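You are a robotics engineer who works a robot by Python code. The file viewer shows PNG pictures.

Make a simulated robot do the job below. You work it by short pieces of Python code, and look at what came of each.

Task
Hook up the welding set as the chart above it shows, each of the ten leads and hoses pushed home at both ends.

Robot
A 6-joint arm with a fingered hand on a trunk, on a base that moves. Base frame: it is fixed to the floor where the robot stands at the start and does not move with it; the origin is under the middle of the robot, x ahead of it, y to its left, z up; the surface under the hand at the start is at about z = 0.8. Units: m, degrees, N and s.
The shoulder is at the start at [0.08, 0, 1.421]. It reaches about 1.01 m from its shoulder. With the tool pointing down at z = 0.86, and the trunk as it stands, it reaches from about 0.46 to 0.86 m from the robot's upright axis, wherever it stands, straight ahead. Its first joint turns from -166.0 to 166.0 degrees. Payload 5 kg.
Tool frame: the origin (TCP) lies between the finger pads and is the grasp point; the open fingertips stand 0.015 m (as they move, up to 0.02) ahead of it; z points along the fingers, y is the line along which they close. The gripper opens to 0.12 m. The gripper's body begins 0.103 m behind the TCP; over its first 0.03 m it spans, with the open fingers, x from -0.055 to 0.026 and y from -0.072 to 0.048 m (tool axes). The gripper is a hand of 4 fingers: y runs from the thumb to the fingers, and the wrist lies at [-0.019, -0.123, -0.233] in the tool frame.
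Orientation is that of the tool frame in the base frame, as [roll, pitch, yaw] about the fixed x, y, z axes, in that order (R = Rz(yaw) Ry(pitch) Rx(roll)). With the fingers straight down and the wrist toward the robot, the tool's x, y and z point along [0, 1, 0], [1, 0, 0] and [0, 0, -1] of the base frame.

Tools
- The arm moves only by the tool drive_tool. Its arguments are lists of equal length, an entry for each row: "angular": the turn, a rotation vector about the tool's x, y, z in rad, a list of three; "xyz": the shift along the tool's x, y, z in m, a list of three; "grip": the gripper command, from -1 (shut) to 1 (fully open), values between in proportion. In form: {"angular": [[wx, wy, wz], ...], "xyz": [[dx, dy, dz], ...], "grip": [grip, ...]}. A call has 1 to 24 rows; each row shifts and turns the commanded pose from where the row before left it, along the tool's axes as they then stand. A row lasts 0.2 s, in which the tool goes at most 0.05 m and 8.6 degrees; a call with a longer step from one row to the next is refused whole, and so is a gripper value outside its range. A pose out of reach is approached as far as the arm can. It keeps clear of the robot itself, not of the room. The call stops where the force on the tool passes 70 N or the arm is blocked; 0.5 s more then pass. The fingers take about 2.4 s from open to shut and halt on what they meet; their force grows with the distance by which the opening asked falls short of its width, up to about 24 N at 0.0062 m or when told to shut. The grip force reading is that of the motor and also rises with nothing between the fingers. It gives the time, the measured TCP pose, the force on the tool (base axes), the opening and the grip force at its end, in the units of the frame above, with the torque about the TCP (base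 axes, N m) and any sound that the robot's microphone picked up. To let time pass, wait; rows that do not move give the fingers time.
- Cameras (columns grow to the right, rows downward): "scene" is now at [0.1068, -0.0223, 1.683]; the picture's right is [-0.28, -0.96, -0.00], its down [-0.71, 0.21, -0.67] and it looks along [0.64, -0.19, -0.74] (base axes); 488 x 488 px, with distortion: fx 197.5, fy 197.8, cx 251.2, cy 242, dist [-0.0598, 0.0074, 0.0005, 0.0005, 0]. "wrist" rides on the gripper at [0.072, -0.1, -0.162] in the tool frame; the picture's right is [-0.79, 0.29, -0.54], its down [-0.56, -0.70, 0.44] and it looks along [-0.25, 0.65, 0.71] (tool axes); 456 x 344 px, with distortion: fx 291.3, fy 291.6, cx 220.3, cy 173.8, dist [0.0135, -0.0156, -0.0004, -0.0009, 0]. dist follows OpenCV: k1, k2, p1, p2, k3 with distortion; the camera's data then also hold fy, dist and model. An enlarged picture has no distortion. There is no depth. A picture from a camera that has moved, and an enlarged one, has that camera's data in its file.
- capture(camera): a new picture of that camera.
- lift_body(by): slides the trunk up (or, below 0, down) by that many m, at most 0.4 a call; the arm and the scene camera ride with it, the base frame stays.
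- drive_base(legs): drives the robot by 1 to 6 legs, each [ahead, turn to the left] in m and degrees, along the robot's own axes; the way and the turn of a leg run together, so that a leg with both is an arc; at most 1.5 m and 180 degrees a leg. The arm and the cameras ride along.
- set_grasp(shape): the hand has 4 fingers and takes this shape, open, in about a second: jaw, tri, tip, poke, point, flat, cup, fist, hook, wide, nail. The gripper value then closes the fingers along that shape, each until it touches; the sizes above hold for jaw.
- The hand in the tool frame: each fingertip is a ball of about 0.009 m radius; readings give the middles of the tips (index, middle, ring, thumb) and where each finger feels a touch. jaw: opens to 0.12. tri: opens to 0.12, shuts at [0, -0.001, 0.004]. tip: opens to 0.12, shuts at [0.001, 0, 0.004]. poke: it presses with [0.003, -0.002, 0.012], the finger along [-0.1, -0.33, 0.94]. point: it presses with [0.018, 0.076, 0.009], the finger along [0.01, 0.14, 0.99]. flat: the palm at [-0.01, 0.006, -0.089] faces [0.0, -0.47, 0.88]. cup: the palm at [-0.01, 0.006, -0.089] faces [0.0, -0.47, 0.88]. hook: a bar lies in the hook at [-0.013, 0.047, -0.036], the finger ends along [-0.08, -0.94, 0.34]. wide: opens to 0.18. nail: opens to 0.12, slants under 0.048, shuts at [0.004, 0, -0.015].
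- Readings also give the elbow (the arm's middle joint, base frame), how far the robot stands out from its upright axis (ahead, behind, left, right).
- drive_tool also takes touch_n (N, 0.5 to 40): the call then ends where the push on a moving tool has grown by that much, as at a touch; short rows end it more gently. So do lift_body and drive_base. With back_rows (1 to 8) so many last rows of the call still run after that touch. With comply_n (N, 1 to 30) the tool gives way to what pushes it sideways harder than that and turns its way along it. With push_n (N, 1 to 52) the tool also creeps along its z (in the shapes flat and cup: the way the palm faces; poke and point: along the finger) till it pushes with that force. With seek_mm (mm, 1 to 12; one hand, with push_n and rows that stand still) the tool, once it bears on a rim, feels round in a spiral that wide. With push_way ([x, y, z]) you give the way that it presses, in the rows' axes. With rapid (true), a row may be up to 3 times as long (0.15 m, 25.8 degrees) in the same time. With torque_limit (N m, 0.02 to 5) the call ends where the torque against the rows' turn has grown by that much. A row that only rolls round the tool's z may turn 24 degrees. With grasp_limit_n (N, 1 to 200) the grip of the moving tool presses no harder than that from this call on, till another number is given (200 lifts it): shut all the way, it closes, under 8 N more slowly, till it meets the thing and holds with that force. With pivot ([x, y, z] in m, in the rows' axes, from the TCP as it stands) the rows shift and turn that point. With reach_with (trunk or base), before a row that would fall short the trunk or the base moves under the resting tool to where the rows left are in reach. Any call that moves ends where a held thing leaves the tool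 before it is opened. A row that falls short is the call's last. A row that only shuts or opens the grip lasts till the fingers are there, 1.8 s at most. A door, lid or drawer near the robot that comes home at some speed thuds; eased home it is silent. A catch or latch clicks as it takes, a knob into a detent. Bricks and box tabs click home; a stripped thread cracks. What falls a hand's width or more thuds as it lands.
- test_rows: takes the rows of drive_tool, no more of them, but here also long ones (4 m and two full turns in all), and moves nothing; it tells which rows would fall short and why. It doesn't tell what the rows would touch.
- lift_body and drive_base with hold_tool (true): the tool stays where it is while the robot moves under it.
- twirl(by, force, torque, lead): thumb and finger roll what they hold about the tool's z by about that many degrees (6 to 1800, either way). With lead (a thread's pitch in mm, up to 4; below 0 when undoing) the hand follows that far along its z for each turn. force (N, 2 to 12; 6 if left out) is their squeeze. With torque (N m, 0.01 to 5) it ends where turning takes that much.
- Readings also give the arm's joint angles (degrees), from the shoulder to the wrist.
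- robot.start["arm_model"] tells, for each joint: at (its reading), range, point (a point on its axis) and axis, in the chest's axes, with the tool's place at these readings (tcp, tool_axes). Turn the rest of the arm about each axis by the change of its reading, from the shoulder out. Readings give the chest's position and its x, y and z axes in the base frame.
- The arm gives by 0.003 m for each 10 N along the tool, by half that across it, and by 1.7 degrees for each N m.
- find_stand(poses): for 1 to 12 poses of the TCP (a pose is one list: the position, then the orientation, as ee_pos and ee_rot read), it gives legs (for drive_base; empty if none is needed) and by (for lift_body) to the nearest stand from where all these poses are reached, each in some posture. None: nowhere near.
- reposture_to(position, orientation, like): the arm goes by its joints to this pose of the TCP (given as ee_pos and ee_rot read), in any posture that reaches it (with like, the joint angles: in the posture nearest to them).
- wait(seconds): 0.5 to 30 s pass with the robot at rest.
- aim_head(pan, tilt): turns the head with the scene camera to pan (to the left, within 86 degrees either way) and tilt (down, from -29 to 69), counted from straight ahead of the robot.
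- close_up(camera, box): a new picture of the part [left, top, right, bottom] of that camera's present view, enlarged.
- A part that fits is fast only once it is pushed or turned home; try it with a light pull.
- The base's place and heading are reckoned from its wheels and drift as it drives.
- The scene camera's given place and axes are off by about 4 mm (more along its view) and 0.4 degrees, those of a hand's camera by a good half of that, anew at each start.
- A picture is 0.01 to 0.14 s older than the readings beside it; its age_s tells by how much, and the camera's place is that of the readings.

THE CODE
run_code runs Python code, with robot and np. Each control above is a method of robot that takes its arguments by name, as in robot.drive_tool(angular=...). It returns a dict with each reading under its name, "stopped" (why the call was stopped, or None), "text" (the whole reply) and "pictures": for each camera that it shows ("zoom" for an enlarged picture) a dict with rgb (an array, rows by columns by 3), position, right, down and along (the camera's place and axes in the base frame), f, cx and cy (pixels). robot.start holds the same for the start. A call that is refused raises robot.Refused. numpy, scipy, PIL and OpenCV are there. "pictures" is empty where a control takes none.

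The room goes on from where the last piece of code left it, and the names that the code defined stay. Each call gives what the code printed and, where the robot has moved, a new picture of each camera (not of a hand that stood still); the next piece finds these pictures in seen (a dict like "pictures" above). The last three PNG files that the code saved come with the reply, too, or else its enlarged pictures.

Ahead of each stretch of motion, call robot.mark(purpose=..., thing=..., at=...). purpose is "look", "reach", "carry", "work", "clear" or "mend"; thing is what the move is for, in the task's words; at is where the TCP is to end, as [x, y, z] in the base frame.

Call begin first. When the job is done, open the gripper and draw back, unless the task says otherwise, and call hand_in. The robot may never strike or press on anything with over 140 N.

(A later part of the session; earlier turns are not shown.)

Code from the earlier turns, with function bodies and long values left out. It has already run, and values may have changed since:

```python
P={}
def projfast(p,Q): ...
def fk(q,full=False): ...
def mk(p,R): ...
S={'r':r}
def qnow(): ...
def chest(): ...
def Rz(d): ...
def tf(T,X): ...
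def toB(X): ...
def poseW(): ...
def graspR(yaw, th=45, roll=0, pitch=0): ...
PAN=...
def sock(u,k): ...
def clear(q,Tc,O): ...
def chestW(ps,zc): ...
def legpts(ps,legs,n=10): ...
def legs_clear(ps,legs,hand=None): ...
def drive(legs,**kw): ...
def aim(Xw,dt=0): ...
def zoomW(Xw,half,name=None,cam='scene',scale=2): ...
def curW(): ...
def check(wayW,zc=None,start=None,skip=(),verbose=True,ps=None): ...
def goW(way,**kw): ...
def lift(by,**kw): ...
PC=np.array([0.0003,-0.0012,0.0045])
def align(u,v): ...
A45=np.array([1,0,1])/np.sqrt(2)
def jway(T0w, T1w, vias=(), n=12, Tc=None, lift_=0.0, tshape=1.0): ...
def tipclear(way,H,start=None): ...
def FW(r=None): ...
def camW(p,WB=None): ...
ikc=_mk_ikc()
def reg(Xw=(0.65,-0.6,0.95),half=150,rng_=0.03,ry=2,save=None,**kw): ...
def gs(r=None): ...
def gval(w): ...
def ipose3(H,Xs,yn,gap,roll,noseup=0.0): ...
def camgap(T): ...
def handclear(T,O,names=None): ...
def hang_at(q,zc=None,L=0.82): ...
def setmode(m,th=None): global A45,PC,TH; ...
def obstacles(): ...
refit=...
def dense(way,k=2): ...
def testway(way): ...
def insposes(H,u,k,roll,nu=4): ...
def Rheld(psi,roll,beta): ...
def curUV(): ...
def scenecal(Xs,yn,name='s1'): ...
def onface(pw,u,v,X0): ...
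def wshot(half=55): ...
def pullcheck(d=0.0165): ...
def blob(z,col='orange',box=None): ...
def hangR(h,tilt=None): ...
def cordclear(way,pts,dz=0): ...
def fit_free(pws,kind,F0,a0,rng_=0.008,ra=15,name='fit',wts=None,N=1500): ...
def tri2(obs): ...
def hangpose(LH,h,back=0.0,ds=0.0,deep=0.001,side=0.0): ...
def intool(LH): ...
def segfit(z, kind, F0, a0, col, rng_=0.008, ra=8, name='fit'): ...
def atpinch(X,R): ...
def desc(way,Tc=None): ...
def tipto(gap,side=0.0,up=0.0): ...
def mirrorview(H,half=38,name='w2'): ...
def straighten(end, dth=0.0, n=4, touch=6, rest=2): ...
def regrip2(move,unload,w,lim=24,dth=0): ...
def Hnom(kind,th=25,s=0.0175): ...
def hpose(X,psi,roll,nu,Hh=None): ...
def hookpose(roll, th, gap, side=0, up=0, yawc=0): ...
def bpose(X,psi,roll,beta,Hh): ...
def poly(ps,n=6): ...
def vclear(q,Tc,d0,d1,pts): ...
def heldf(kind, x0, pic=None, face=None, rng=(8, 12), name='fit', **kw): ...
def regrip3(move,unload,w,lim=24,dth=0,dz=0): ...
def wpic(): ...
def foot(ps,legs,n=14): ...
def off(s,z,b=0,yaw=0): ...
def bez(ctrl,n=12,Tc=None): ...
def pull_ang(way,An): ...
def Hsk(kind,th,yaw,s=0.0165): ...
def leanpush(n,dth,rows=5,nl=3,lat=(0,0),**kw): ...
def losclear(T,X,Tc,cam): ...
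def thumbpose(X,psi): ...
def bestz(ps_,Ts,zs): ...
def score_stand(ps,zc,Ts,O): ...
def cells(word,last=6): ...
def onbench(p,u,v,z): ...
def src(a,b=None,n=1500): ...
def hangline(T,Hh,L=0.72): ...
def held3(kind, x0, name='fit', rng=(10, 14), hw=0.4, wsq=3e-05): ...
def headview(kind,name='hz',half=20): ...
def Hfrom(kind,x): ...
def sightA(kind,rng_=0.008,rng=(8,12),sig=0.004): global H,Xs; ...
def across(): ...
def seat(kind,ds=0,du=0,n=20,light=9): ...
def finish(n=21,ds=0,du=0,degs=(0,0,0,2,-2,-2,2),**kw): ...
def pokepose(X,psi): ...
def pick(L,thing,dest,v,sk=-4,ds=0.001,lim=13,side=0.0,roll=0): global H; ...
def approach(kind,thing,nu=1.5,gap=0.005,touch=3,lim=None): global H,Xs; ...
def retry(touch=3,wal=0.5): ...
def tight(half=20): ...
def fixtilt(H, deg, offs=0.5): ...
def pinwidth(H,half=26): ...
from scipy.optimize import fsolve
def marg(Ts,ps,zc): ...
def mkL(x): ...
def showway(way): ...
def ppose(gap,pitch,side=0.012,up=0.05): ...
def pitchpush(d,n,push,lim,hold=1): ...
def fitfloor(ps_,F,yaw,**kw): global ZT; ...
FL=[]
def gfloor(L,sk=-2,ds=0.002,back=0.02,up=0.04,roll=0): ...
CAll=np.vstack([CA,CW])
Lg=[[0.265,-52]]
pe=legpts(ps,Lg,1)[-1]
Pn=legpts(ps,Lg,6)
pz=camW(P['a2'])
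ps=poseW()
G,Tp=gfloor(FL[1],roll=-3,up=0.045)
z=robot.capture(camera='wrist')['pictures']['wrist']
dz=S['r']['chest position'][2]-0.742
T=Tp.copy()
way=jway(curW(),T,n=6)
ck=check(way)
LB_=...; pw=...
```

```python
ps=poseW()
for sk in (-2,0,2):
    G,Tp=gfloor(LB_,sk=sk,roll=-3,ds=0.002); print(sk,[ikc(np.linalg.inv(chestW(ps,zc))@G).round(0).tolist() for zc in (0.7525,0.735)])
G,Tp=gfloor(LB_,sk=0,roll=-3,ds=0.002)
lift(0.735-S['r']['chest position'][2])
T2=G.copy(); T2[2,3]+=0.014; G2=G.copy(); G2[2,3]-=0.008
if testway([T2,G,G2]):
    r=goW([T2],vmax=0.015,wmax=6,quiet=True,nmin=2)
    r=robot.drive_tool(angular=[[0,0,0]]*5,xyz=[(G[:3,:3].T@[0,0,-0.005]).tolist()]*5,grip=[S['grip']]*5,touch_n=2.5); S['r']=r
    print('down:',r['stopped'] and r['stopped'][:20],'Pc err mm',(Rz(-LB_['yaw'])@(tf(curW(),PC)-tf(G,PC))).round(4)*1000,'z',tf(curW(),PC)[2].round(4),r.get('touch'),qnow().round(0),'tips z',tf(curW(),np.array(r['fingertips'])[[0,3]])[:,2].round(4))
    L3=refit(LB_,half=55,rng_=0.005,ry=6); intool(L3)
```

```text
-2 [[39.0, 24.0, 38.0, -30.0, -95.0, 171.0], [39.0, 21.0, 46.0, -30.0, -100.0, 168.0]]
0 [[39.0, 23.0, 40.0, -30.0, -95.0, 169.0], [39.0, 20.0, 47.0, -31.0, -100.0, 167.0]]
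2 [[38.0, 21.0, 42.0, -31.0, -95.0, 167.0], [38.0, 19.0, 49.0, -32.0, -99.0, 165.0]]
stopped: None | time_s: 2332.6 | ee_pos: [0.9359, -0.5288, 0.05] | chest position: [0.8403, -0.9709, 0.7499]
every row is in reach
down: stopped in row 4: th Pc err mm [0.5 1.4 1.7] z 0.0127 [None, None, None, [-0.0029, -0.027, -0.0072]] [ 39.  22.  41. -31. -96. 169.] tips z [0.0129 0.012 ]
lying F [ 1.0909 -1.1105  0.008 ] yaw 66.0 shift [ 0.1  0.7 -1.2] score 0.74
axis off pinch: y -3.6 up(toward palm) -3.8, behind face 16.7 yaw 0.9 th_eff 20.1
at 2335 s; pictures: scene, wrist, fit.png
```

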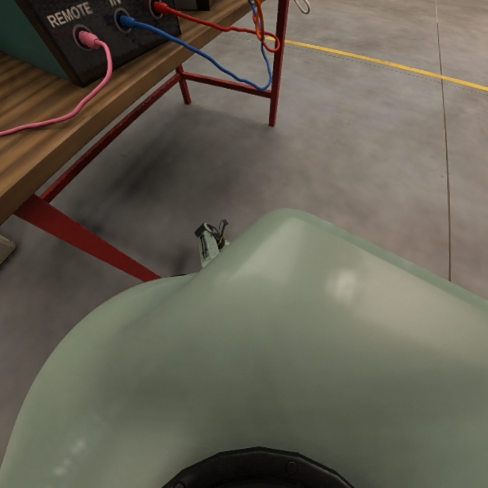

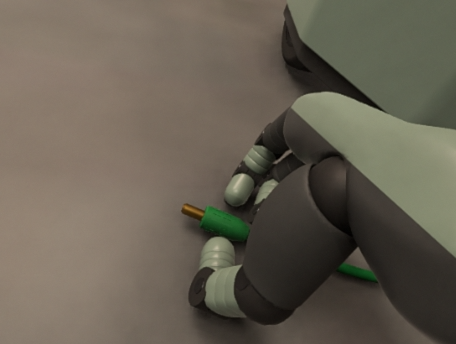

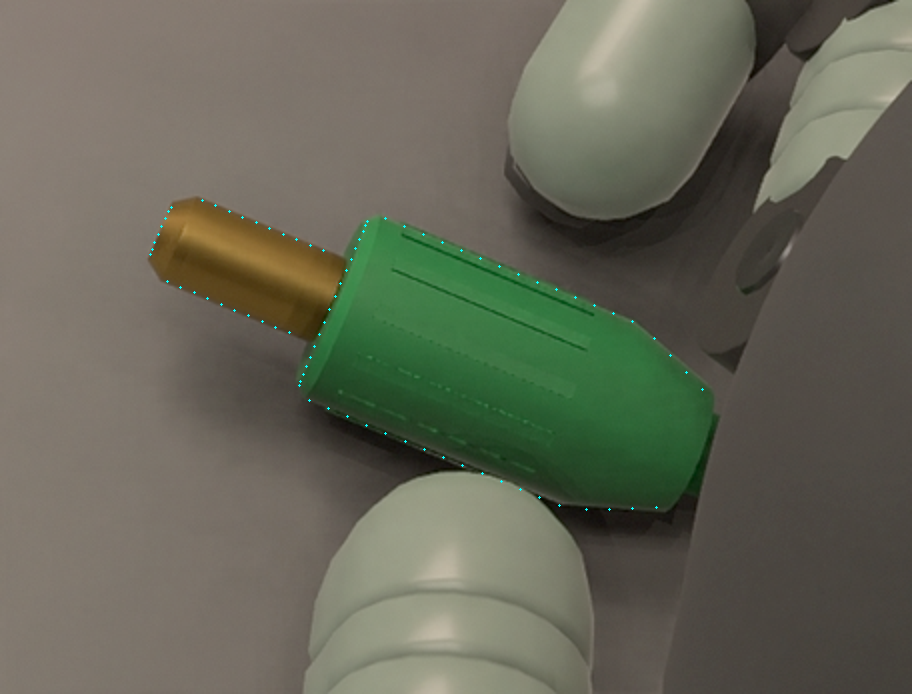

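```python
R=curW()[:3,:3]; dn=(R.T@[0,0,-1.]).tolist(); g1_=gval(0.024)
r=robot.drive_tool(angular=[[0,0,0]]*4,xyz=[(R[:,1]@R*-0.0015).tolist()]+[[0,0,0]]*3,grip=[g1_]*4,push_n=5,push_way=dn); S['r']=r; print(r['stopped'],'tips z',tf(curW(),np.array(r['fingertips'])[[0,3]])[:,2].round(4),r.get('touch')); FW(r)
S['grip']=-1; r=robot.drive_tool(angular=[[0,0,0]]*3,xyz=[[0,0,0]]*3,grip=[-1]*3,push_n=5,push_way=dn,grasp_limit_n=12); S['r']=r; print(r['stopped'],'tips z',tf(curW(),np.array(r['fingertips'])[[0,3]])[:,2].round(4)); FW(r); gs()
H=held3('gas',np.array([0,0,17,0,0.]),rng=(8,8))
```

```text
None tips z [0.0095 0.0101] [None, None, None, [-0.0031, -0.0224, -0.008]]
  F W [ 0.8 -0.5  3.2] T W [0.029 0.206 0.01 ] tips [0.004, 0.0217, -0.0144] [0.0029, -0.0201, -0.0178]
None tips z [0.0093 0.0096]
  F W [-1.6  0.3  4. ] T W [0.033 0.093 0.   ] tips [0.0054, 0.0125, -0.0148] [0.0026, -0.0172, -0.0177]
  grip 2338.6 0.0112 11.8 [0.0054, 0.0125, -0.0148] [0.0026, -0.0172, -0.0177] ([0.004, 0.0054, -0.0151], [0.0009, -0.0131, -0.0142])
held3 [ 1.5  1.1 16.9 -3.1  1.8] score 0.71 tip [ 0.0331 -0.004  -0.0058] next [(0.71, -3, 2), (0.71, -3, 2), (0.71, -3, 2), (0.71, -3, 2), (0.71, -3, 2), (0.7, -2, -1), (0.7, -2, -1)]
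at 2339 s; pictures: scene, wrist, fit.png
```

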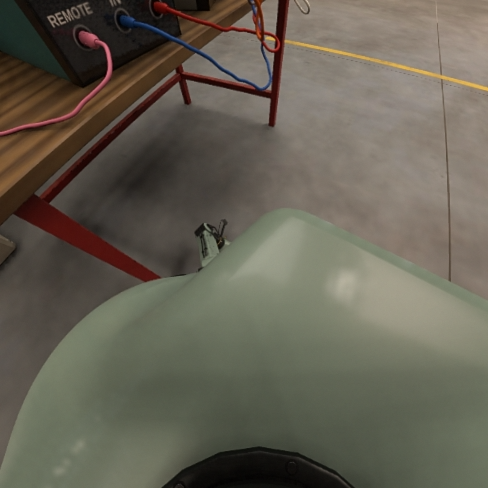

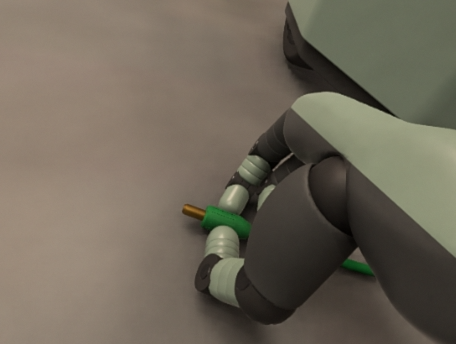

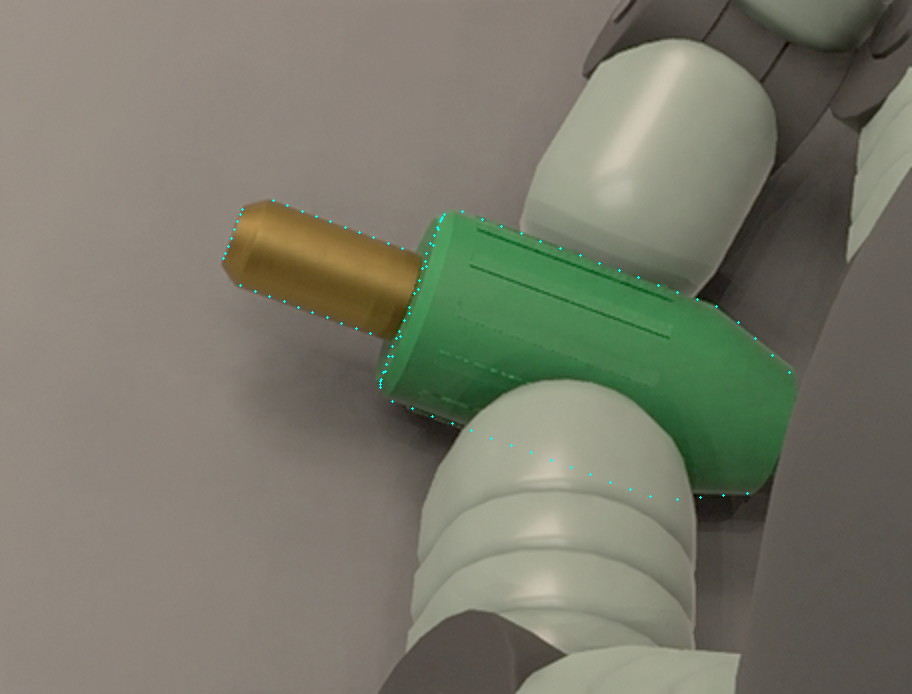

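```python
R=curW()[:3,:3]; T1=curW().copy(); T1[2,3]+=0.010; T2=curW().copy(); T2[2,3]+=0.020
Ci=np.linalg.inv(S['WB']@chest()); q1_=ikc(Ci@T2); QC=np.array([84,57,128,-8,-70,102.])
way=[T1,T2]+bez([q1_,[46,14,64,-30,-72,152],[76,-6,105,-20,-42,118],[84,25,125,-10,-58,104],QC],n=22); ck=check(way,skip=('floor',)); desc(way[3::3]); print(cordclear(way,CAll))
if ck and ck[0]>2 and ck[1]>0.04 and cordclear(way,CAll)>0.05 and testway(way):
    robot.mark(purpose='mend',thing='green hose, lifted from the floor',at=toB(way[-1][:3,3]).tolist())
    r=goW(way,vmax=0.04,wmax=7,quiet=True); print(r['stopped'],qnow().round(0)); gs(); FW(r)
    H=held3('gas',H['x'],rng=(10,14))
```

```text
joint margin 4 [ 39.  22.  44. -31. -98. 168.] clear 0.153 ('legFL', 'fore') max step 5 end q [ 84.  57. 128.  -8. -70. 102.]
  pinch [ 1.07 -1.08  0.02] nose yaw 75 up 3 U up -82 [42, 17, 55, -30, -90, 160]
  pinch [ 1.07 -1.    0.06] nose yaw 82 up 10 U up -65 [50, 13, 68, -28, -76, 149]
  pinch [ 1.09 -0.92  0.16] nose yaw 85 up 24 U up -50 [60, 11, 83, -24, -65, 137]
  pinch [ 1.15 -0.84  0.32] nose yaw 85 up 42 U up -36 [69, 12, 98, -20, -59, 125]
  pinch [ 1.21 -0.81  0.52] nose yaw 85 up 61 U up -23 [76, 19, 110, -16, -57, 115]
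  pinch [ 1.26 -0.82  0.73] nose yaw 89 up 78 U up -10 [81, 30, 120, -12, -60, 108]
  pinch [ 1.28 -0.87  0.92] nose yaw -124 up 86 U up 2 [84, 46, 126, -9, -66, 103]
0.122
would fall short: row 5, 6, 7, 8, 9, 10, 11, 12, 13, 14, 15, 16, 17, 18, 19, 20, 21, 22, 23, 24 (row 5: the arm would meet the robot's body; short by 0.015 m and 4.0 degrees; another posture of the arm reaches the last pose; with reach_with the robot looks for a place from which the rows are in reach)
at 2339 s; pictures: scene, wrist
```

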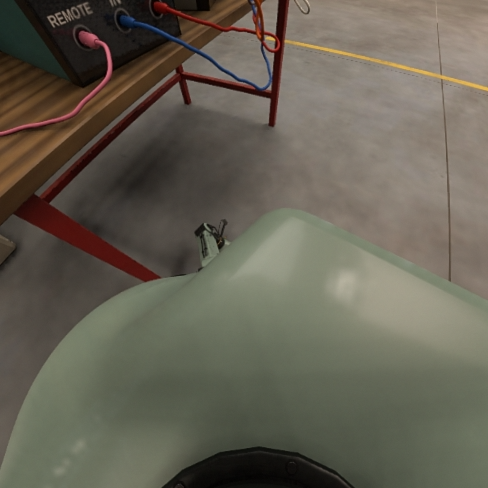

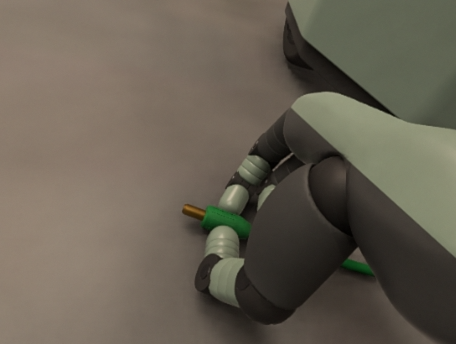

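```python
for cs in ([[46,20,62,-30,-76,152],[82,14,100,-20,-50,118],[90,30,125,-10,-60,104]],[[48,23,62,-30,-78,152],[86,20,98,-20,-55,118],[92,34,124,-10,-62,104]]):
    QC=np.array([88,57,128,-8,-70,102.]); way=[T1,T2]+bez([q1_]+cs+[QC],n=22); ck=check(way,skip=('floor',)); cc=cordclear(way,CAll); print(cc); ok=testway(way)
    if ok: break
desc(way[3::3])
if ok and ck and ck[0]>2 and ck[1]>0.04 and cc>0.05:
    robot.mark(purpose='mend',thing='green hose, lifted from the floor',at=toB(way[-1][:3,3]).tolist())
    r=goW(way,vmax=0.045,wmax=7,quiet=True); print(r['stopped'],qnow().round(0)); gs(); FW(r)
    H=held3('gas',H['x'],rng=(10,14))
```

```text
joint margin 4 [ 39.  22.  44. -31. -98. 168.] clear 0.153 ('legFL', 'fore') max step 5 end q [ 88.  57. 128.  -8. -70. 102.]
0.138
every row is in reach
  pinch [ 1.06 -1.06  0.04] nose yaw 74 up 3 U up -81 [43, 20, 54, -30, -92, 160]
  pinch [ 1.06 -0.95  0.1 ] nose yaw 79 up 11 U up -64 [52, 19, 67, -28, -79, 149]
  pinch [ 1.1  -0.84  0.23] nose yaw 79 up 26 U up -48 [62, 20, 81, -24, -70, 137]
  pinch [ 1.19 -0.78  0.41] nose yaw 78 up 45 U up -33 [73, 23, 95, -20, -63, 125]
  pinch [ 1.27 -0.77  0.6 ] nose yaw 76 up 64 U up -20 [81, 28, 108, -16, -61, 115]
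  pinch [ 1.32 -0.82  0.78] nose yaw 80 up 81 U up -8 [86, 36, 119, -12, -62, 108]
  pinch [ 1.33 -0.88  0.94] nose yaw -120 up 85 U up 3 [88, 48, 126, -9, -66, 103]
None [ 87.  57. 127.  -9. -70. 102.]
  grip 2345.9 0.009 11.8 [0.005, 0.0125, -0.0142] [0.0032, -0.0172, -0.0169] ([0.0038, 0.007, -0.0148], [0.0041, -0.0087, -0.0159])
  F W [ 0.4 -0.3 -1.1] T W [-0.014 -0.    -0.03 ] tips [0.005, 0.0125, -0.0142] [0.0032, -0.0172, -0.0169]
held3 [-1.7 -1.2 16.7 -2.5 12.8] score 0.63 tip [ 0.0352 -0.004  -0.0102] next [(0.63, -2, 13), (0.61, -3, 12), (0.56, 2, 5), (0.56, -6, 19), (0.55, -6, 19), (0.55, 7, -3), (0.54, 6, -2)]
at 2346 s; pictures: scene, wrist, fit.png
```

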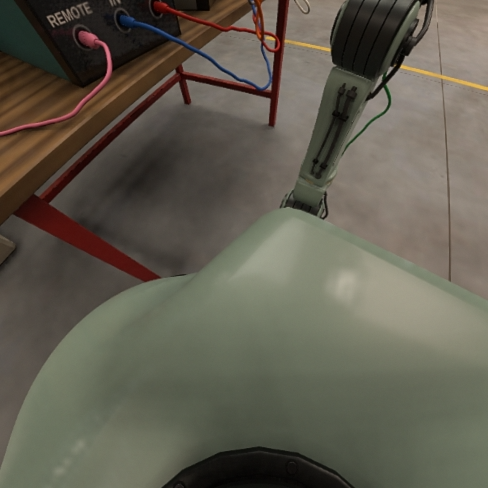

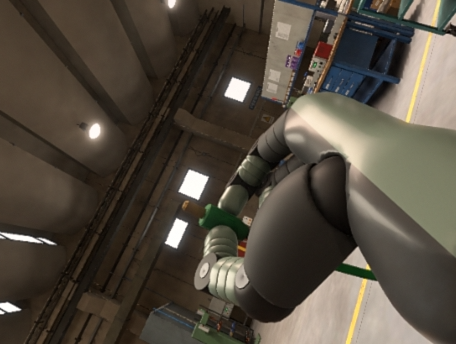

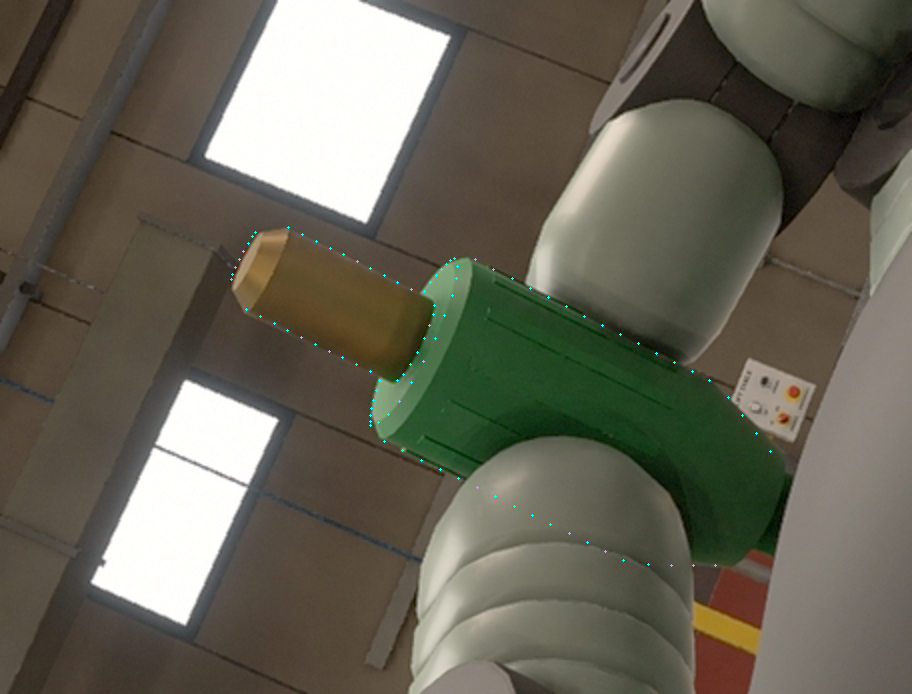

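```python
Xa=sock('gp','ARGON'); O=obstacles()
for roll in (-50,-60,-68,-75): print(roll,[handclear(ipose3(H,Xa,PAN['gp']['yaw'],g,roll,nu),O) for g,nu in ((0.04,14),(0.005,8),(-0.007,3),(-0.015,0))])
IA=insposes(H,'gp','ARGON',-65,nu=8); IG=insposes(Hnom('gas',20,0.017),'wf','GAS',-40)
LH0=dict(F=np.array([0.97,-1.33,0.50]),a=np.array([0,0,-1.]),kind='gas'); setmode('nail',18); HG={h:[hangpose(LH0,h,b,ds=0.002) for b in (0.08,0.0)] for h in range(40,170,15)}; setmode('nail',20)
res=[]; Of={k:O[k] for k in ('table','legFL','wf','post','chart')}
for d in (0.7,0.85,1.0,1.1,1.2,1.3):
    for l in (-1.8,-1.88,-1.96,-2.04):
        for h in (-150,-170,-190,-210):
            ps_=(d,l,h)
            a=max(((*marg(IA,ps_,zc),zc) for zc in (1.05,1.15,1.25,1.35)),key=lambda t:t[0])
            if a[0]<5: continue
            g=max(((*marg(IG,ps_,zc),zc) for zc in (1.15,1.25,1.35,1.45)),key=lambda t:t[0])
            b=max(((*marg(Ts,ps_,zc),hh,zc) for hh,Ts in HG.items() for zc in (0.85,0.95,1.05)),key=lambda t:t[0])
            res.append((min(a[0],b[0],g[0]),ps_,a,g,b))
res.sort(key=lambda t:-t[0]); I=lambda q:q.round(0).astype(int).tolist()
for m,ps_,a,g,b in res[:12]: print(round(m),ps_,'A',round(a[0]),a[2],I(a[1][-1]),'G',round(g[0]),g[2],g[1] and I(g[1][-1]),'hang',round(b[0]),b[2:],b[1] and I(b[1][-1]))
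```

```text
-50 [{'wf': 0.011}, {'wf': 0.019, 'gp': 0.027}, {'wf': 0.023, 'gp': 0.013}, {'wf': 0.026, 'gp': 0.002}]
-60 [{'wf': 0.017}, {'wf': 0.026, 'gp': 0.027}, {'gp': 0.013}, {'gp': 0.001}]
-68 [{'wf': 0.023}, {'gp': 0.027}, {'gp': 0.013}, {'gp': 0.001}]
-75 [{'table': 0.022, 'wf': 0.028}, {'table': 0.026, 'gp': 0.027}, {'table': 0.029, 'gp': 0.013}, {'gp': 0.002, 'post': 0.027}]
31 (0.7, -1.96, -170) A 33 1.05 [87, 32, 100, -18, -31, 19] G 31 1.15 [126, 46, 72, 44, -50, -23] hang 31 (40, 0.95) [133, 18, 83, 40, -34, -119]
30 (0.7, -2.04, -210) A 30 1.05 [46, 36, 94, -21, -28, 22] G 33 1.15 [85, 49, 65, 44, -47, -25] hang 35 (40, 0.95) [91, 21, 80, 38, -31, -117]
29 (0.7, -1.96, -190) A 29 1.05 [66, 29, 106, -18, -34, 18] G 49 1.15 [108, 43, 79, 43, -53, -21] hang 33 (70, 0.85) [126, 28, 85, 66, -73, -139]
28 (0.85, -1.96, -170) A 28 1.05 [72, 39, 88, -48, -32, 43] G 43 1.15 [113, 39, 86, 26, -49, -6] hang 29 (70, 0.95) [131, 15, 88, 62, -56, -142]
27 (1.1, -1.96, -190) A 29 1.05 [33, 60, 44, -93, -42, 88] G 41 1.15 [68, 35, 93, -7, -50, 21] hang 27 (40, 0.95) [62, 5, 101, -45, -42, -35]
27 (0.85, -1.96, -190) A 31 1.05 [51, 36, 94, -47, -35, 41] G 45 1.25 [94, 30, 85, 32, -40, -14] hang 27 (85, 0.85) [117, 22, 95, 68, -79, -137]
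26 (1.0, -1.96, -170) A 26 1.05 [61, 51, 64, -77, -36, 70] G 45 1.15 [99, 37, 90, 7, -48, 10] hang 28 (100, 0.85) [123, 22, 94, 69, -81, -138]
25 (0.85, -2.04, -210) A 25 1.05 [32, 42, 81, -52, -30, 48] G 51 1.15 [72, 42, 80, 25, -46, -6] hang 33 (85, 0.85) [92, 27, 86, 66, -75, -139]
25 (1.1, -1.88, -150) A 33 1.05 [71, 58, 49, -91, -44, 84] G 40 1.25 [106, 26, 91, -11, -38, 26] hang 25 (40, 0.95) [100, 2, 104, -47, -44, -33]
25 (1.1, -1.96, -210) A 33 1.05 [11, 58, 49, -91, -44, 84] G 40 1.25 [46, 26, 91, -11, -38, 26] hang 25 (40, 0.95) [40, 2, 104, -47, -44, -33]
24 (0.7, -1.96, -210) A 24 1.05 [44, 27, 111, -20, -36, 19] G 49 1.15 [88, 39, 86, 42, -56, -18] hang 30 (70, 0.85) [107, 25, 91, 66, -75, -137]
24 (0.85, -1.96, -150) A 25 1.05 [92, 42, 81, -52, -30, 48] G 24 1.15 [132, 42, 80, 25, -46, -6] hang 29 (40, 0.95) [134, 12, 92, 6, -29, -85]
at 2346 s; pictures: none, as the robot has not moved
```

```python
lift(0.37); gs()
aim((0.75,-1.1,0.9)); x=reg((0.7,-1.05,0.92),half=130,rng_=0.03,ry=2.5,save='reg'); ps=poseW()
QC2=np.array([138,57,127,-8,-70,102.]); way=bez([qnow(),QC2],n=8); ok=testway(way)
def mkL(x): return [[0,x[0]],[x[1],0],[0.2,(175-ps[2]-x[0]+180)%360-180]]
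x=fsolve(lambda x:legpts(ps,mkL(x),1)[-1][:2]-[0.98,-1.95],[62,0.4]); Lg=[[round(float(a),3),round(float(b),1)] for a,b in mkL(x)]; lc=legs_clear(ps,Lg,hang_at(QC2,L=0.75)); print(Lg,legpts(ps,Lg,1).round(2),lc)
HX,_=hang_at(QC2,L=0.75); print([(p_[:2]+Rz(p_[2])[:2,:2]@HX[-1,:2]).round(2).tolist() for p_ in legpts(ps,Lg,2)])
```

```text
stopped: None | time_s: 2353.8 | ee_pos: [1.2659, -0.5321, 1.4076] | chest position: [0.8391, -0.9705, 1.1203]
  grip 2353.8 0.009 12.2 [0.005, 0.0125, -0.0142] [0.0032, -0.0172, -0.0169] ([0.0043, 0.0074, -0.0142], [0.0038, -0.0087, -0.0159])
register [-0.0053 -0.0082  0.3751] score 0.678
  at [  1.3287  -1.5264 172.7277]
would fall short: row 6, 7, 8 (row 6: the arm would meet the robot's body; short by 0.043 m and 4.0 degrees; no clear posture reaches the last pose from here; it does with the base -0.2 m ahead and 0.0 to the left; it does with the tool turned by [13.0, 2.0, -27.0] degrees about the base axes; with reach_with the robot looks for a place from which the rows are in reach)
[[0.0, 68.7], [0.381, 0.0], [0.2, -66.4]] [[  1.33  -1.53 241.43]
 [  1.15  -1.86 241.43]
 [  0.98  -1.95 175.03]] (np.float64(0.3941669322244248), np.float64(-0.0012305272218022523))
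[[1.47, -0.99], [1.15, -1.01], [1.05, -1.17], [0.96, -1.34], [1.21, -1.4], [1.38, -1.58]]
at 2358 s; pictures: scene, wrist, reg.png
```

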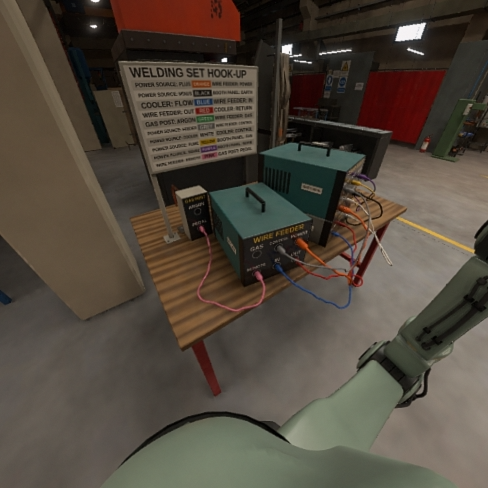

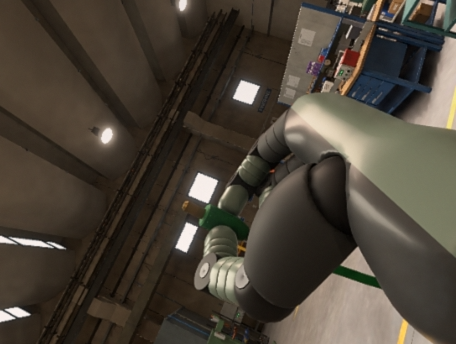

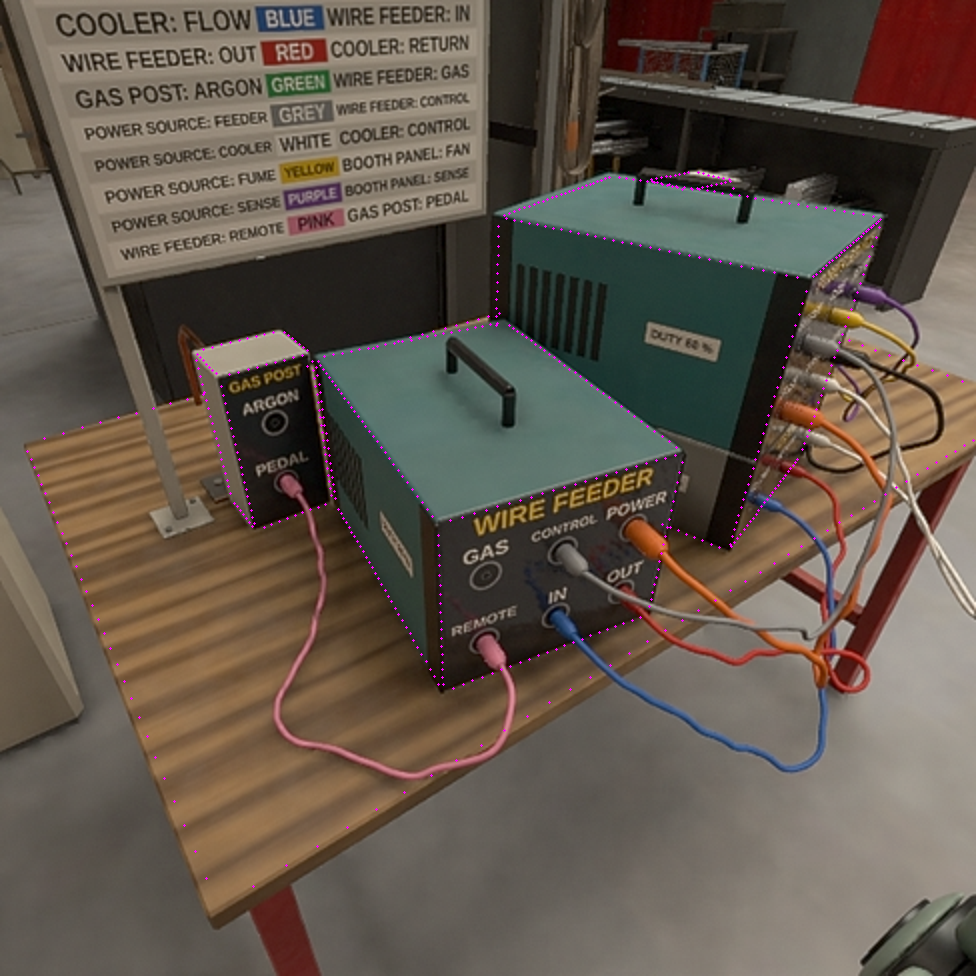

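```python
HX,HR=hang_at(qnow(),L=0.75); best=None
for rv,rt in ((-0.25,-20),(-0.32,-20),(-0.32,-35),(-0.4,-25)):
    e=legpts(ps,[[rv,rt]],1)[-1]; v=np.array([0.99,-1.96])-e[:2]; ch=np.degrees(np.arctan2(v[1],v[0]))%360; t=2*(178-ch); h0=178-t; a=np.linalg.norm(v)/np.sinc(np.radians(t)/2/np.pi)
    Lg=[[rv,rt],[0,round(h0-e[2],1)],[round(a,3),round(t,1)]]; Pn=legpts(ps,Lg,10); hp=np.array([p_[:2]+Rz(p_[2])[:2,:2]@HX[-1,:2] for p_ in Pn])
    dc=np.linalg.norm(hp[:,None]-CAll[None,:,:2],axis=2).min(); lc=legs_clear(ps,Lg,(HX,HR)); print(Lg,Pn[-1].round(2),np.round(lc,3),'cords %.2f'%dc,hp[[9,14,19,22,25,29]].round(2).tolist())
    if best is None and lc[1]>0.04 and dc>0.07 and lc[0]>0.38: best=Lg
if best:
    robot.mark(purpose='carry',thing='green hose to GAS POST ARGON',at=toB(Xa+[0.02,0,0]).tolist())
    drive(best); gs(); aim((0.7,-1.2,0.9)); x=reg((0.65,-1.15,0.92),half=120,rng_=0.06,ry=4,save='reg')
```

```text
[[-0.25, -20], [0, np.float64(93.2)], [np.float64(0.721), np.float64(-68.0)]] [  0.99  -1.96 177.93] [ 0.451 -0.048] cords 0.01 [[1.75, -1.02], [1.26, -1.07], [0.97, -1.45], [0.94, -1.43], [0.92, -1.4], [0.9, -1.35]]
[[-0.32, -20], [0, np.float64(84.9)], [np.float64(0.761), np.float64(-59.6)]] [  0.99  -1.96 178.03] [ 0.457 -0.048] cords 0.01 [[1.81, -1.04], [1.37, -1.07], [1.07, -1.39], [1.01, -1.4], [0.96, -1.39], [0.9, -1.35]]
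[[-0.32, -35], [0, np.float64(95.8)], [np.float64(0.722), np.float64(-55.5)]] [  0.99  -1.96 178.03] [ 0.457 -0.048] cords 0.01 [[1.94, -1.14], [1.45, -1.07], [1.07, -1.39], [1.01, -1.4], [0.96, -1.39], [0.9, -1.35]]
[[-0.4, -25], [0, np.float64(79.9)], [np.float64(0.797), np.float64(-49.6)]] [  0.99  -1.96 178.03] [ 0.464 -0.048] cords 0.01 [[1.93, -1.09], [1.51, -1.08], [1.18, -1.34], [1.1, -1.37], [1.02, -1.38], [0.9, -1.35]]
at 2358 s; pictures: none, as the robot has not moved
```

```python
best=None; goal=np.array([1.0,-1.96]); hf=165
for zc in (1.05,1.12,1.2): m,qs=marg(IA,(*goal,hf),zc); print(zc,round(m),qs and [I(q) for q in qs[::2]])
for rv,rt in ((-0.32,-35),(-0.4,-35),(-0.45,-45)):
    e=legpts(ps,[[rv,rt]],1)[-1]; v=goal-e[:2]; ch=np.degrees(np.arctan2(v[1],v[0]))%360; t=2*(hf-ch); h0=hf-t; a=np.linalg.norm(v)/np.sinc(np.radians(t)/2/np.pi)
    Lg=[[rv,rt],[0,round(float(h0-e[2]),1)],[round(float(a),3),round(float(t),1)]]; Pn=legpts(ps,Lg,10); hp=np.array([p_[:2]+Rz(p_[2])[:2,:2]@HX[-1,:2] for p_ in Pn])
    dc=np.linalg.norm(hp[:,None]-CAll[None,:,:2],axis=2).min(); lc=legs_clear(ps,Lg,(HX,HR)); print(Lg,Pn[-1].round(2),np.round(lc,3),'cords %.2f'%dc,hp[[9,14,19,22,25,29]].round(2).tolist())
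    if best is None and lc[1]>0.04 and dc>0.07 and lc[0]>0.38: best=Lg
if best:
    robot.mark(purpose='carry',thing='green hose to GAS POST ARGON',at=toB(Xa+[0.02,0,0]).tolist())
    drive(best); gs(); aim((0.7,-1.2,0.9)); x=reg((0.65,-1.15,0.92),half=120,rng_=0.06,ry=4,save='reg')
```

```text
1.05 30 [[42, 39, 84, -43, -25, 47], [33, 47, 72, -73, -39, 64]]
1.12 24 [[42, 35, 79, -61, -19, 67], [33, 43, 67, -84, -37, 79]]
1.2 22 [[42, 33, 70, -97, -17, 104], [33, 41, 57, -100, -37, 98]]
[[-0.32, -35], [0, 109.5], [0.747, -82.3]] [  1.    -1.96 164.93] [0.457 0.031] cords 0.12 [[1.94, -1.14], [1.38, -1.09], [1.02, -1.53], [1.0, -1.47], [1.01, -1.41], [1.05, -1.35]]
[[-0.4, -35], [0, 100.0], [0.789, -72.7]] [  1.    -1.96 165.03] [0.464 0.081] cords 0.12 [[2.01, -1.17], [1.5, -1.11], [1.12, -1.46], [1.08, -1.44], [1.06, -1.41], [1.05, -1.35]]
[[-0.45, -45], [0, 101.1], [0.781, -63.8]] [  1.    -1.96 165.03] [0.468 0.082] cords 0.12 [[2.12, -1.29], [1.62, -1.14], [1.18, -1.43], [1.14, -1.42], [1.09, -1.4], [1.05, -1.35]]
stopped: None | time_s: 2370.7 | ee_pos: [0.785, -0.6589, 1.4078] | force: [0.0, 0.2, -0.2] | robot x, y, heading: [0.2956, -1.0247, 116.6]
  W [  0.9959  -1.9617 163.6277]
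  grip 2370.7 0.0091 12.3 [0.0049, 0.0119, -0.014] [0.0032, -0.0172, -0.0169] ([0.0046, 0.0074, -0.0153], [0.004, -0.0094, -0.0161])
register [-0.0056  0.0033  0.9346] score 0.686
  at [  0.9917  -1.9575 164.5623]
at 2372 s; pictures: scene, wrist, reg.png
```

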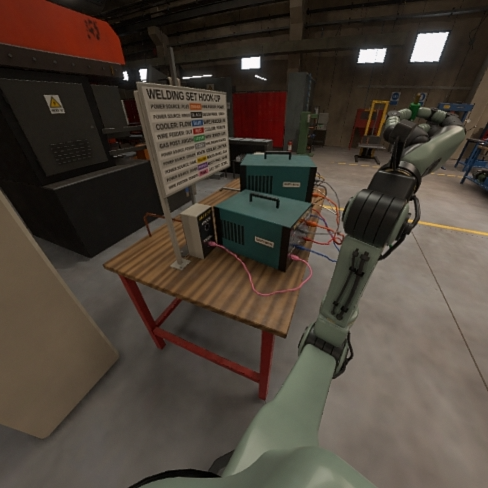

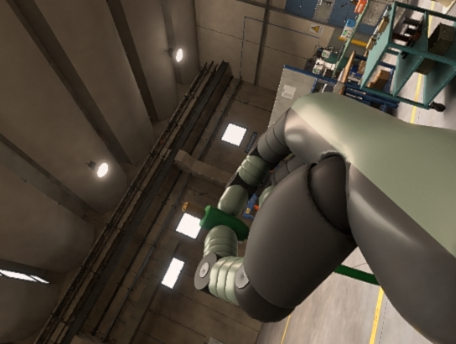

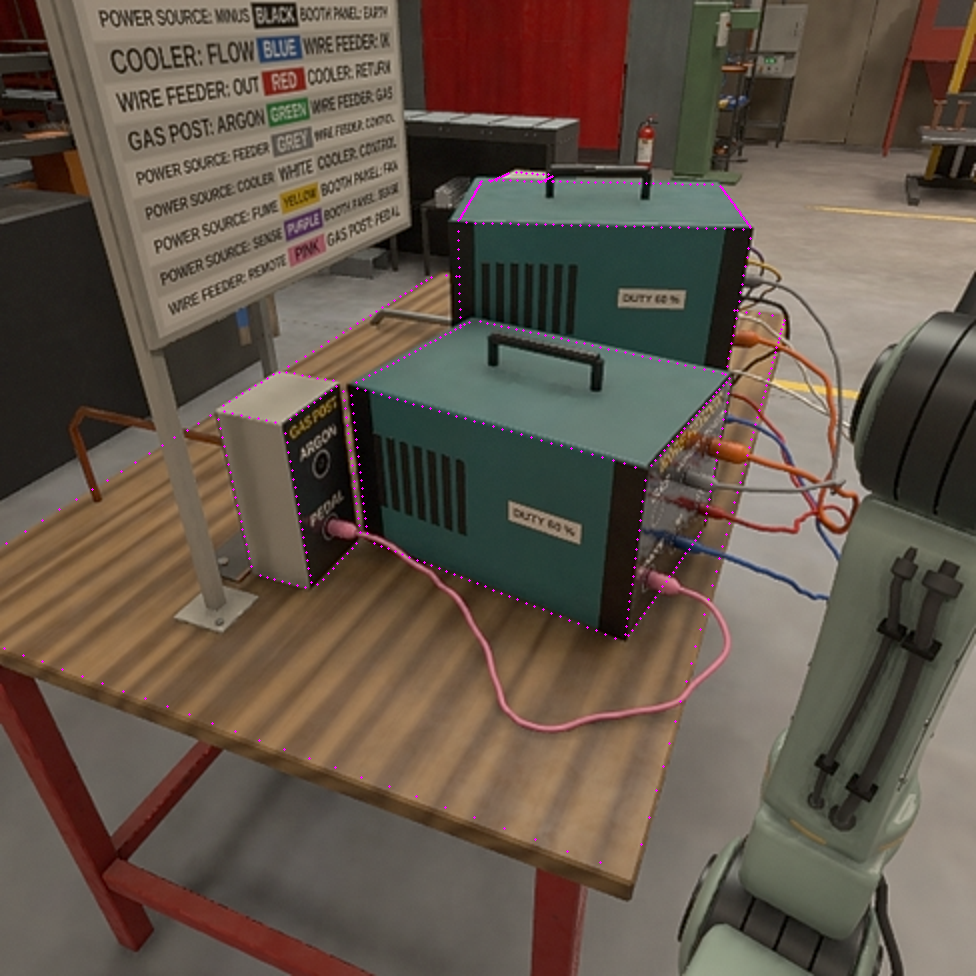

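```python
H=held3('gas',H['x'],rng=(8,8))
Xs=sock('gp','ARGON'); yn=PAN['gp']['yaw']; n_=Rz(yn)[:,0]; sd=Rz(yn)[:,1]; S['roll']=-68
def lpose(X,psi,roll,pitch): R=graspR(psi,TH,roll,pitch)@align(H['a'],A45); return mk(np.array(X,float)-R@PC,R)
def inspose(gap,roll,nu,psi=0):
    R=graspR(yn+180+psi,TH,roll,nu)@align(H['a'],A45); return mk(Xs+n_*gap-R@H['tip'],R)
Tg=inspose(0.04,-70,14,-4)
W_=[lpose((0.98,-1.35,1.30),180,-88,84),lpose((0.88,-1.355,1.235),178,-86,78),lpose((0.77,-1.33,1.15),174,-84,63),lpose((0.66,-1.29,1.06),172,-80,45),lpose((0.575,-1.25,0.99),173,-75,28),Tg]
for zc in (1.12,1.05):
    Tc=S['WB']@chest(); Tc[2,3]=zc; print(zc); desc(W_,Tc); T0_=curW().copy(); T0_[2,3]+=zc-S['r']['chest position'][2]; check(W_,zc=zc,start=T0_)
```

```text
held3 [-1.3 -2.1 15.7 -2.6  8. ] score 0.65 tip [ 0.0341 -0.004  -0.0072] next [(0.62, -6, 13), (0.62, -6, 13), (0.62, -6, 13), (0.62, -6, 13), (0.62, -6, 13), (0.62, -6, 13), (0.62, -6, 13)]
1.12
  pinch [ 0.98 -1.35  1.3 ] nose yaw 180 up 84 U up -0 [68, 50, 130, -42, -78, 95]
  pinch [ 0.88 -1.36  1.24] nose yaw 178 up 78 U up -1 [54, 39, 129, -58, -69, 100]
  pinch [ 0.77 -1.33  1.15] nose yaw 174 up 63 U up -3 [44, 30, 116, -79, -57, 111]
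  pinch [ 0.66 -1.29  1.06] nose yaw 172 up 45 U up -7 [39, 28, 99, -94, -50, 118]
  pinch [ 0.57 -1.25  0.99] nose yaw 173 up 28 U up -13 [37, 31, 84, -99, -43, 115]
  pinch [ 0.51 -1.22  0.95] nose yaw 175 up 14 U up -19 [36, 36, 72, -98, -37, 106]
joint margin 5 [ 74.  52. 130. -31. -77.  96.] clear 0.014 ('table', 'wrist') max step 5 end q [ 36.  36.  72. -98. -37. 106.]
1.05
  pinch [ 0.98 -1.35  1.3 ] nose yaw 180 up 84 U up -0 [68, 61, 125, -41, -83, 91]
  pinch [ 0.88 -1.36  1.24] nose yaw 178 up 78 U up -1 [54, 49, 127, -55, -73, 92]
  pinch [ 0.77 -1.33  1.15] nose yaw 174 up 63 U up -3 [44, 38, 117, -73, -59, 100]
  pinch [ 0.66 -1.29  1.06] nose yaw 172 up 45 U up -7 [39, 34, 102, -86, -50, 105]
  pinch [ 0.57 -1.25  0.99] nose yaw 173 up 28 U up -13 [37, 35, 89, -89, -43, 101]
  pinch [ 0.51 -1.22  0.95] nose yaw 175 up 14 U up -19 [36, 39, 79, -85, -37, 90]
joint margin 7 [ 81.  58. 128. -19. -76.  98.] clear 0.004 ('table', 'fore') max step 7 end q [ 36.  39.  79. -85. -37.  90.]
at 2375 s; pictures: fit.png
```

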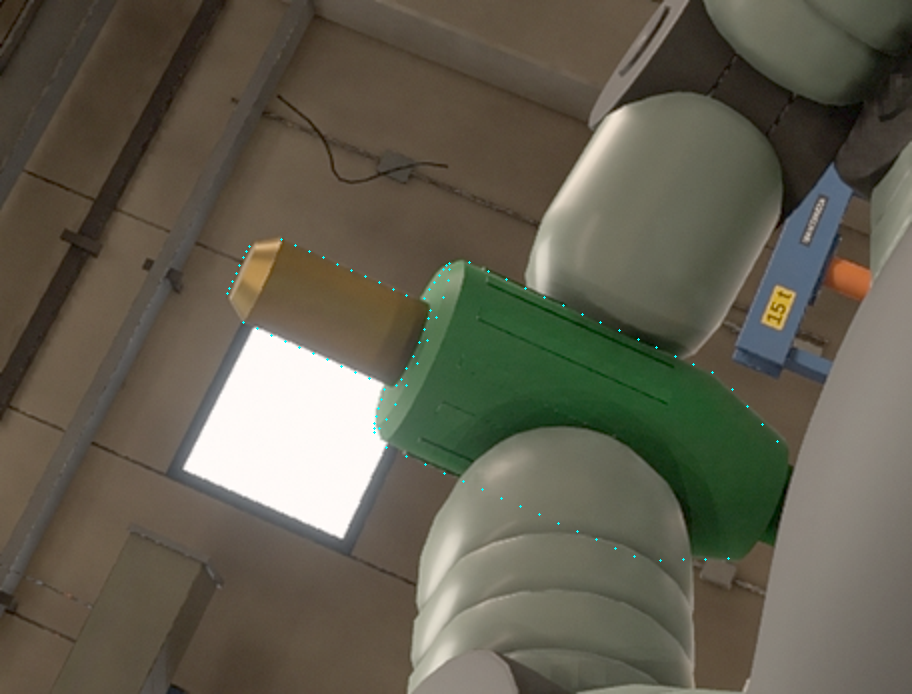

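```python
H=held3('gas',np.array([-1.7,-1.2,16.5,-4,13]),rng=(3,1),name=None); S['roll']=-65
Tg=inspose(0.04,-65,12,-4)
W_=[lpose((0.98,-1.355,1.31),180,-88,84),lpose((0.88,-1.36,1.24),178,-86,78),lpose((0.77,-1.335,1.155),174,-82,63),lpose((0.66,-1.29,1.065),172,-76,45),lpose((0.575,-1.25,0.99),173,-70,26),Tg]
way=dense(W_,3); ck=check(way); tipclear(way,H)
if ck and ck[0]>3 and ck[1]>0.015 and testway(way):
    robot.mark(purpose='carry',thing='green hose to GAS POST ARGON',at=toB(inspose(-0.015,-65,0)[:3,3]).tolist())
    r=goW(way,vmax=0.035,wmax=6,quiet=True); print(r['stopped'],r['time_s']); gs()
    sightA('gas',rng_=0.01,rng=(10,14)); print('  off model',(Rz(-yn)@(Xs-sock('gp','ARGON'))*1000).round(1)); gs()
```

```text
held3 [-1.1 -2.3 15.6 -2.9  8. ] score 0.68 tip [ 0.034  -0.004  -0.0071] next [(0.68, -3, 8), (0.65, -7, 14), (0.65, -6, 13), (0.65, -6, 13), (0.65, -6, 13), (0.65, -6, 13), (0.65, -6, 13)]
joint margin 5 [ 65.  49. 130. -45. -78.  95.] clear 0.030 ('wf', 'idx') max step 5 end q [ 37.  36.  77. -83. -36.  91.]
tip clear 0.040 gp 75 / 76
every row is in reach
None 2385.0
  grip 2385.0 0.0091 11.8 [0.0049, 0.0119, -0.014] [0.0036, -0.016, -0.0167] ([0.0053, 0.0065, -0.0141], [0.0034, -0.0099, -0.0144])
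ring [ 0.4436 -1.215   0.9518] shift (out,side,up) mm [3.8 0.4 1.3] score 0.42
ringfine [ 0.4434 -1.2084  0.9528] shift (out,side,up) [-0.2  6.6  1. ] yaw -0.6 n 67 rms 0.22
held3 [-0.3 -2.9 15.   0.3  4.6] score 0.76 tip [ 0.0325 -0.0018 -0.0035] next [(0.76, 0, 5), (0.76, 0, 5), (0.76, 0, 5), (0.76, 0, 5), (0.76, 0, 5), (0.76, 0, 5), (0.76, 0, 4)]
  th_eff 15
tip gap/side/up mm [37.8  1.8 -1.6] axis side/up deg [ 8.1 13.5]
  off model [3.8 0.4 1.3]
  grip 2385.0 0.0091 11.8 [0.0049, 0.0119, -0.014] [0.0036, -0.016, -0.0167] ([0.0053, 0.0065, -0.0141], [0.0034, -0.0099, -0.0144])
at 2386 s; pictures: scene, wrist, fit.png
```

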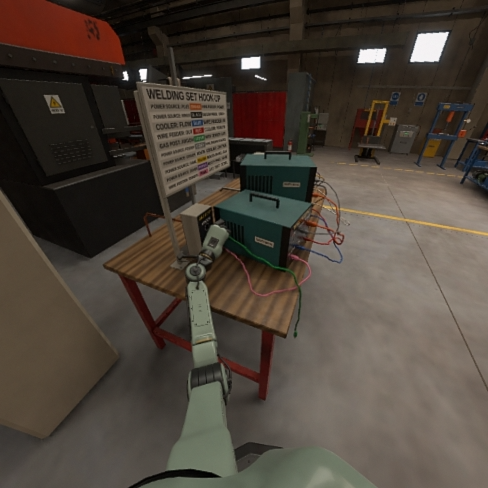

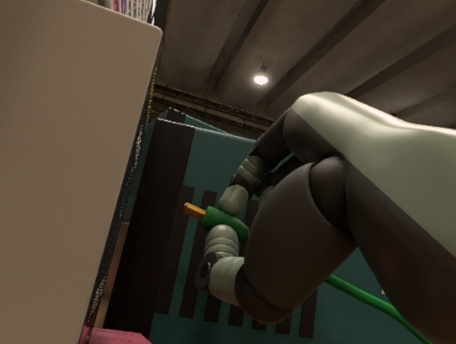

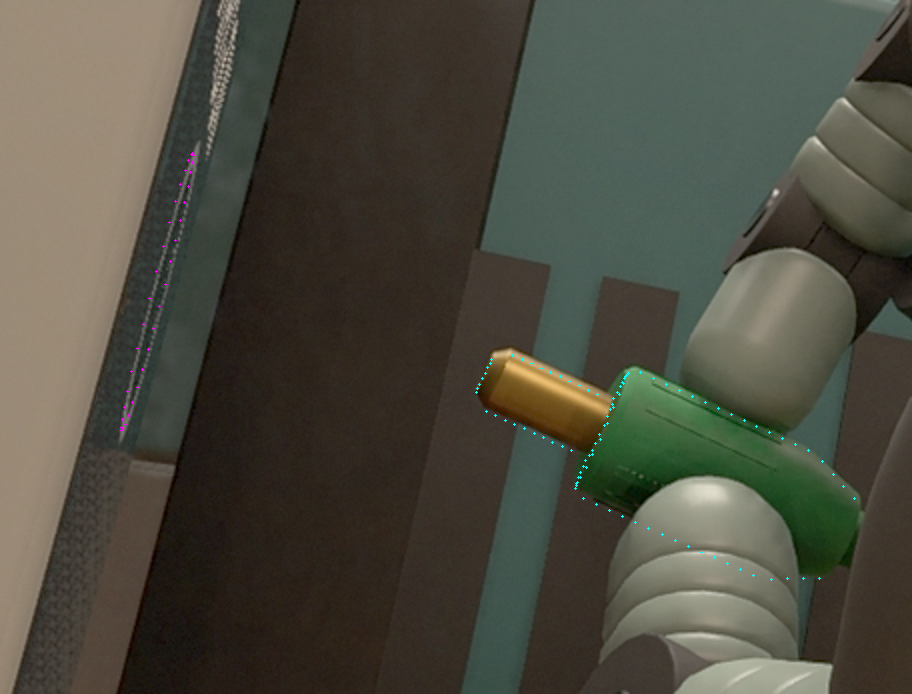

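```python
T=inspose(0.03,-63,8,3); ck=check([T]); print('camgap',camgap(T)[0])
if ck and ck[0]>3 and ck[1]>0.005:
    r=goW([T],vmax=0.01,wmax=3,quiet=True,nmin=3); gs(); Xs=sock('gp','ARGON')+n_*0.0037+[0,0,0.0013]
    sightA('gas',rng_=0.008,rng=(6,8)); print('  off model',(Rz(-yn)@(Xs-sock('gp','ARGON'))*1000).round(1)); z=zoomW(Xs+n_*0.02,18,'a1',scale=2)
```

```text
joint margin 53 [ 41.  35.  82. -56. -23.  64.] clear 0.027 ('wf', 'idx') max step 10 end q [ 41.  35.  82. -56. -23.  64.]
camgap 0.04225209305532401
  grip 2390.3 0.0079 12.2 [0.0049, 0.0119, -0.014] [0.0038, -0.017, -0.0172] ([0.0052, 0.0052, -0.0094], [0.002, -0.01, -0.0124])
ring [ 0.4423 -1.2155  0.9511] shift (out,side,up) mm [-1.1 -0.1 -0.7] score 1.00
ringfine [ 0.4419 -1.2135  0.9511] shift (out,side,up) [-0.4  2.   0. ] yaw -0.7 n 120 rms 0.25
held3 [ 0.1 -0.5 14.9  4.9 -0.9] score 0.74 tip [0.0313 0.0002 0.0002] next [(0.74, 5, -1), (0.74, 5, -1), (0.74, 5, -1), (0.74, 5, -1), (0.73, 1, 4), (0.73, 1, 4), (0.73, 1, 4)]
  th_eff 21
tip gap/side/up mm [30.9  2.6  1. ] axis side/up deg [4.3 9.7]
  off model [2.2 1.9 0.6]
at 2392 s; pictures: scene, wrist, fit.png, a1.png
```

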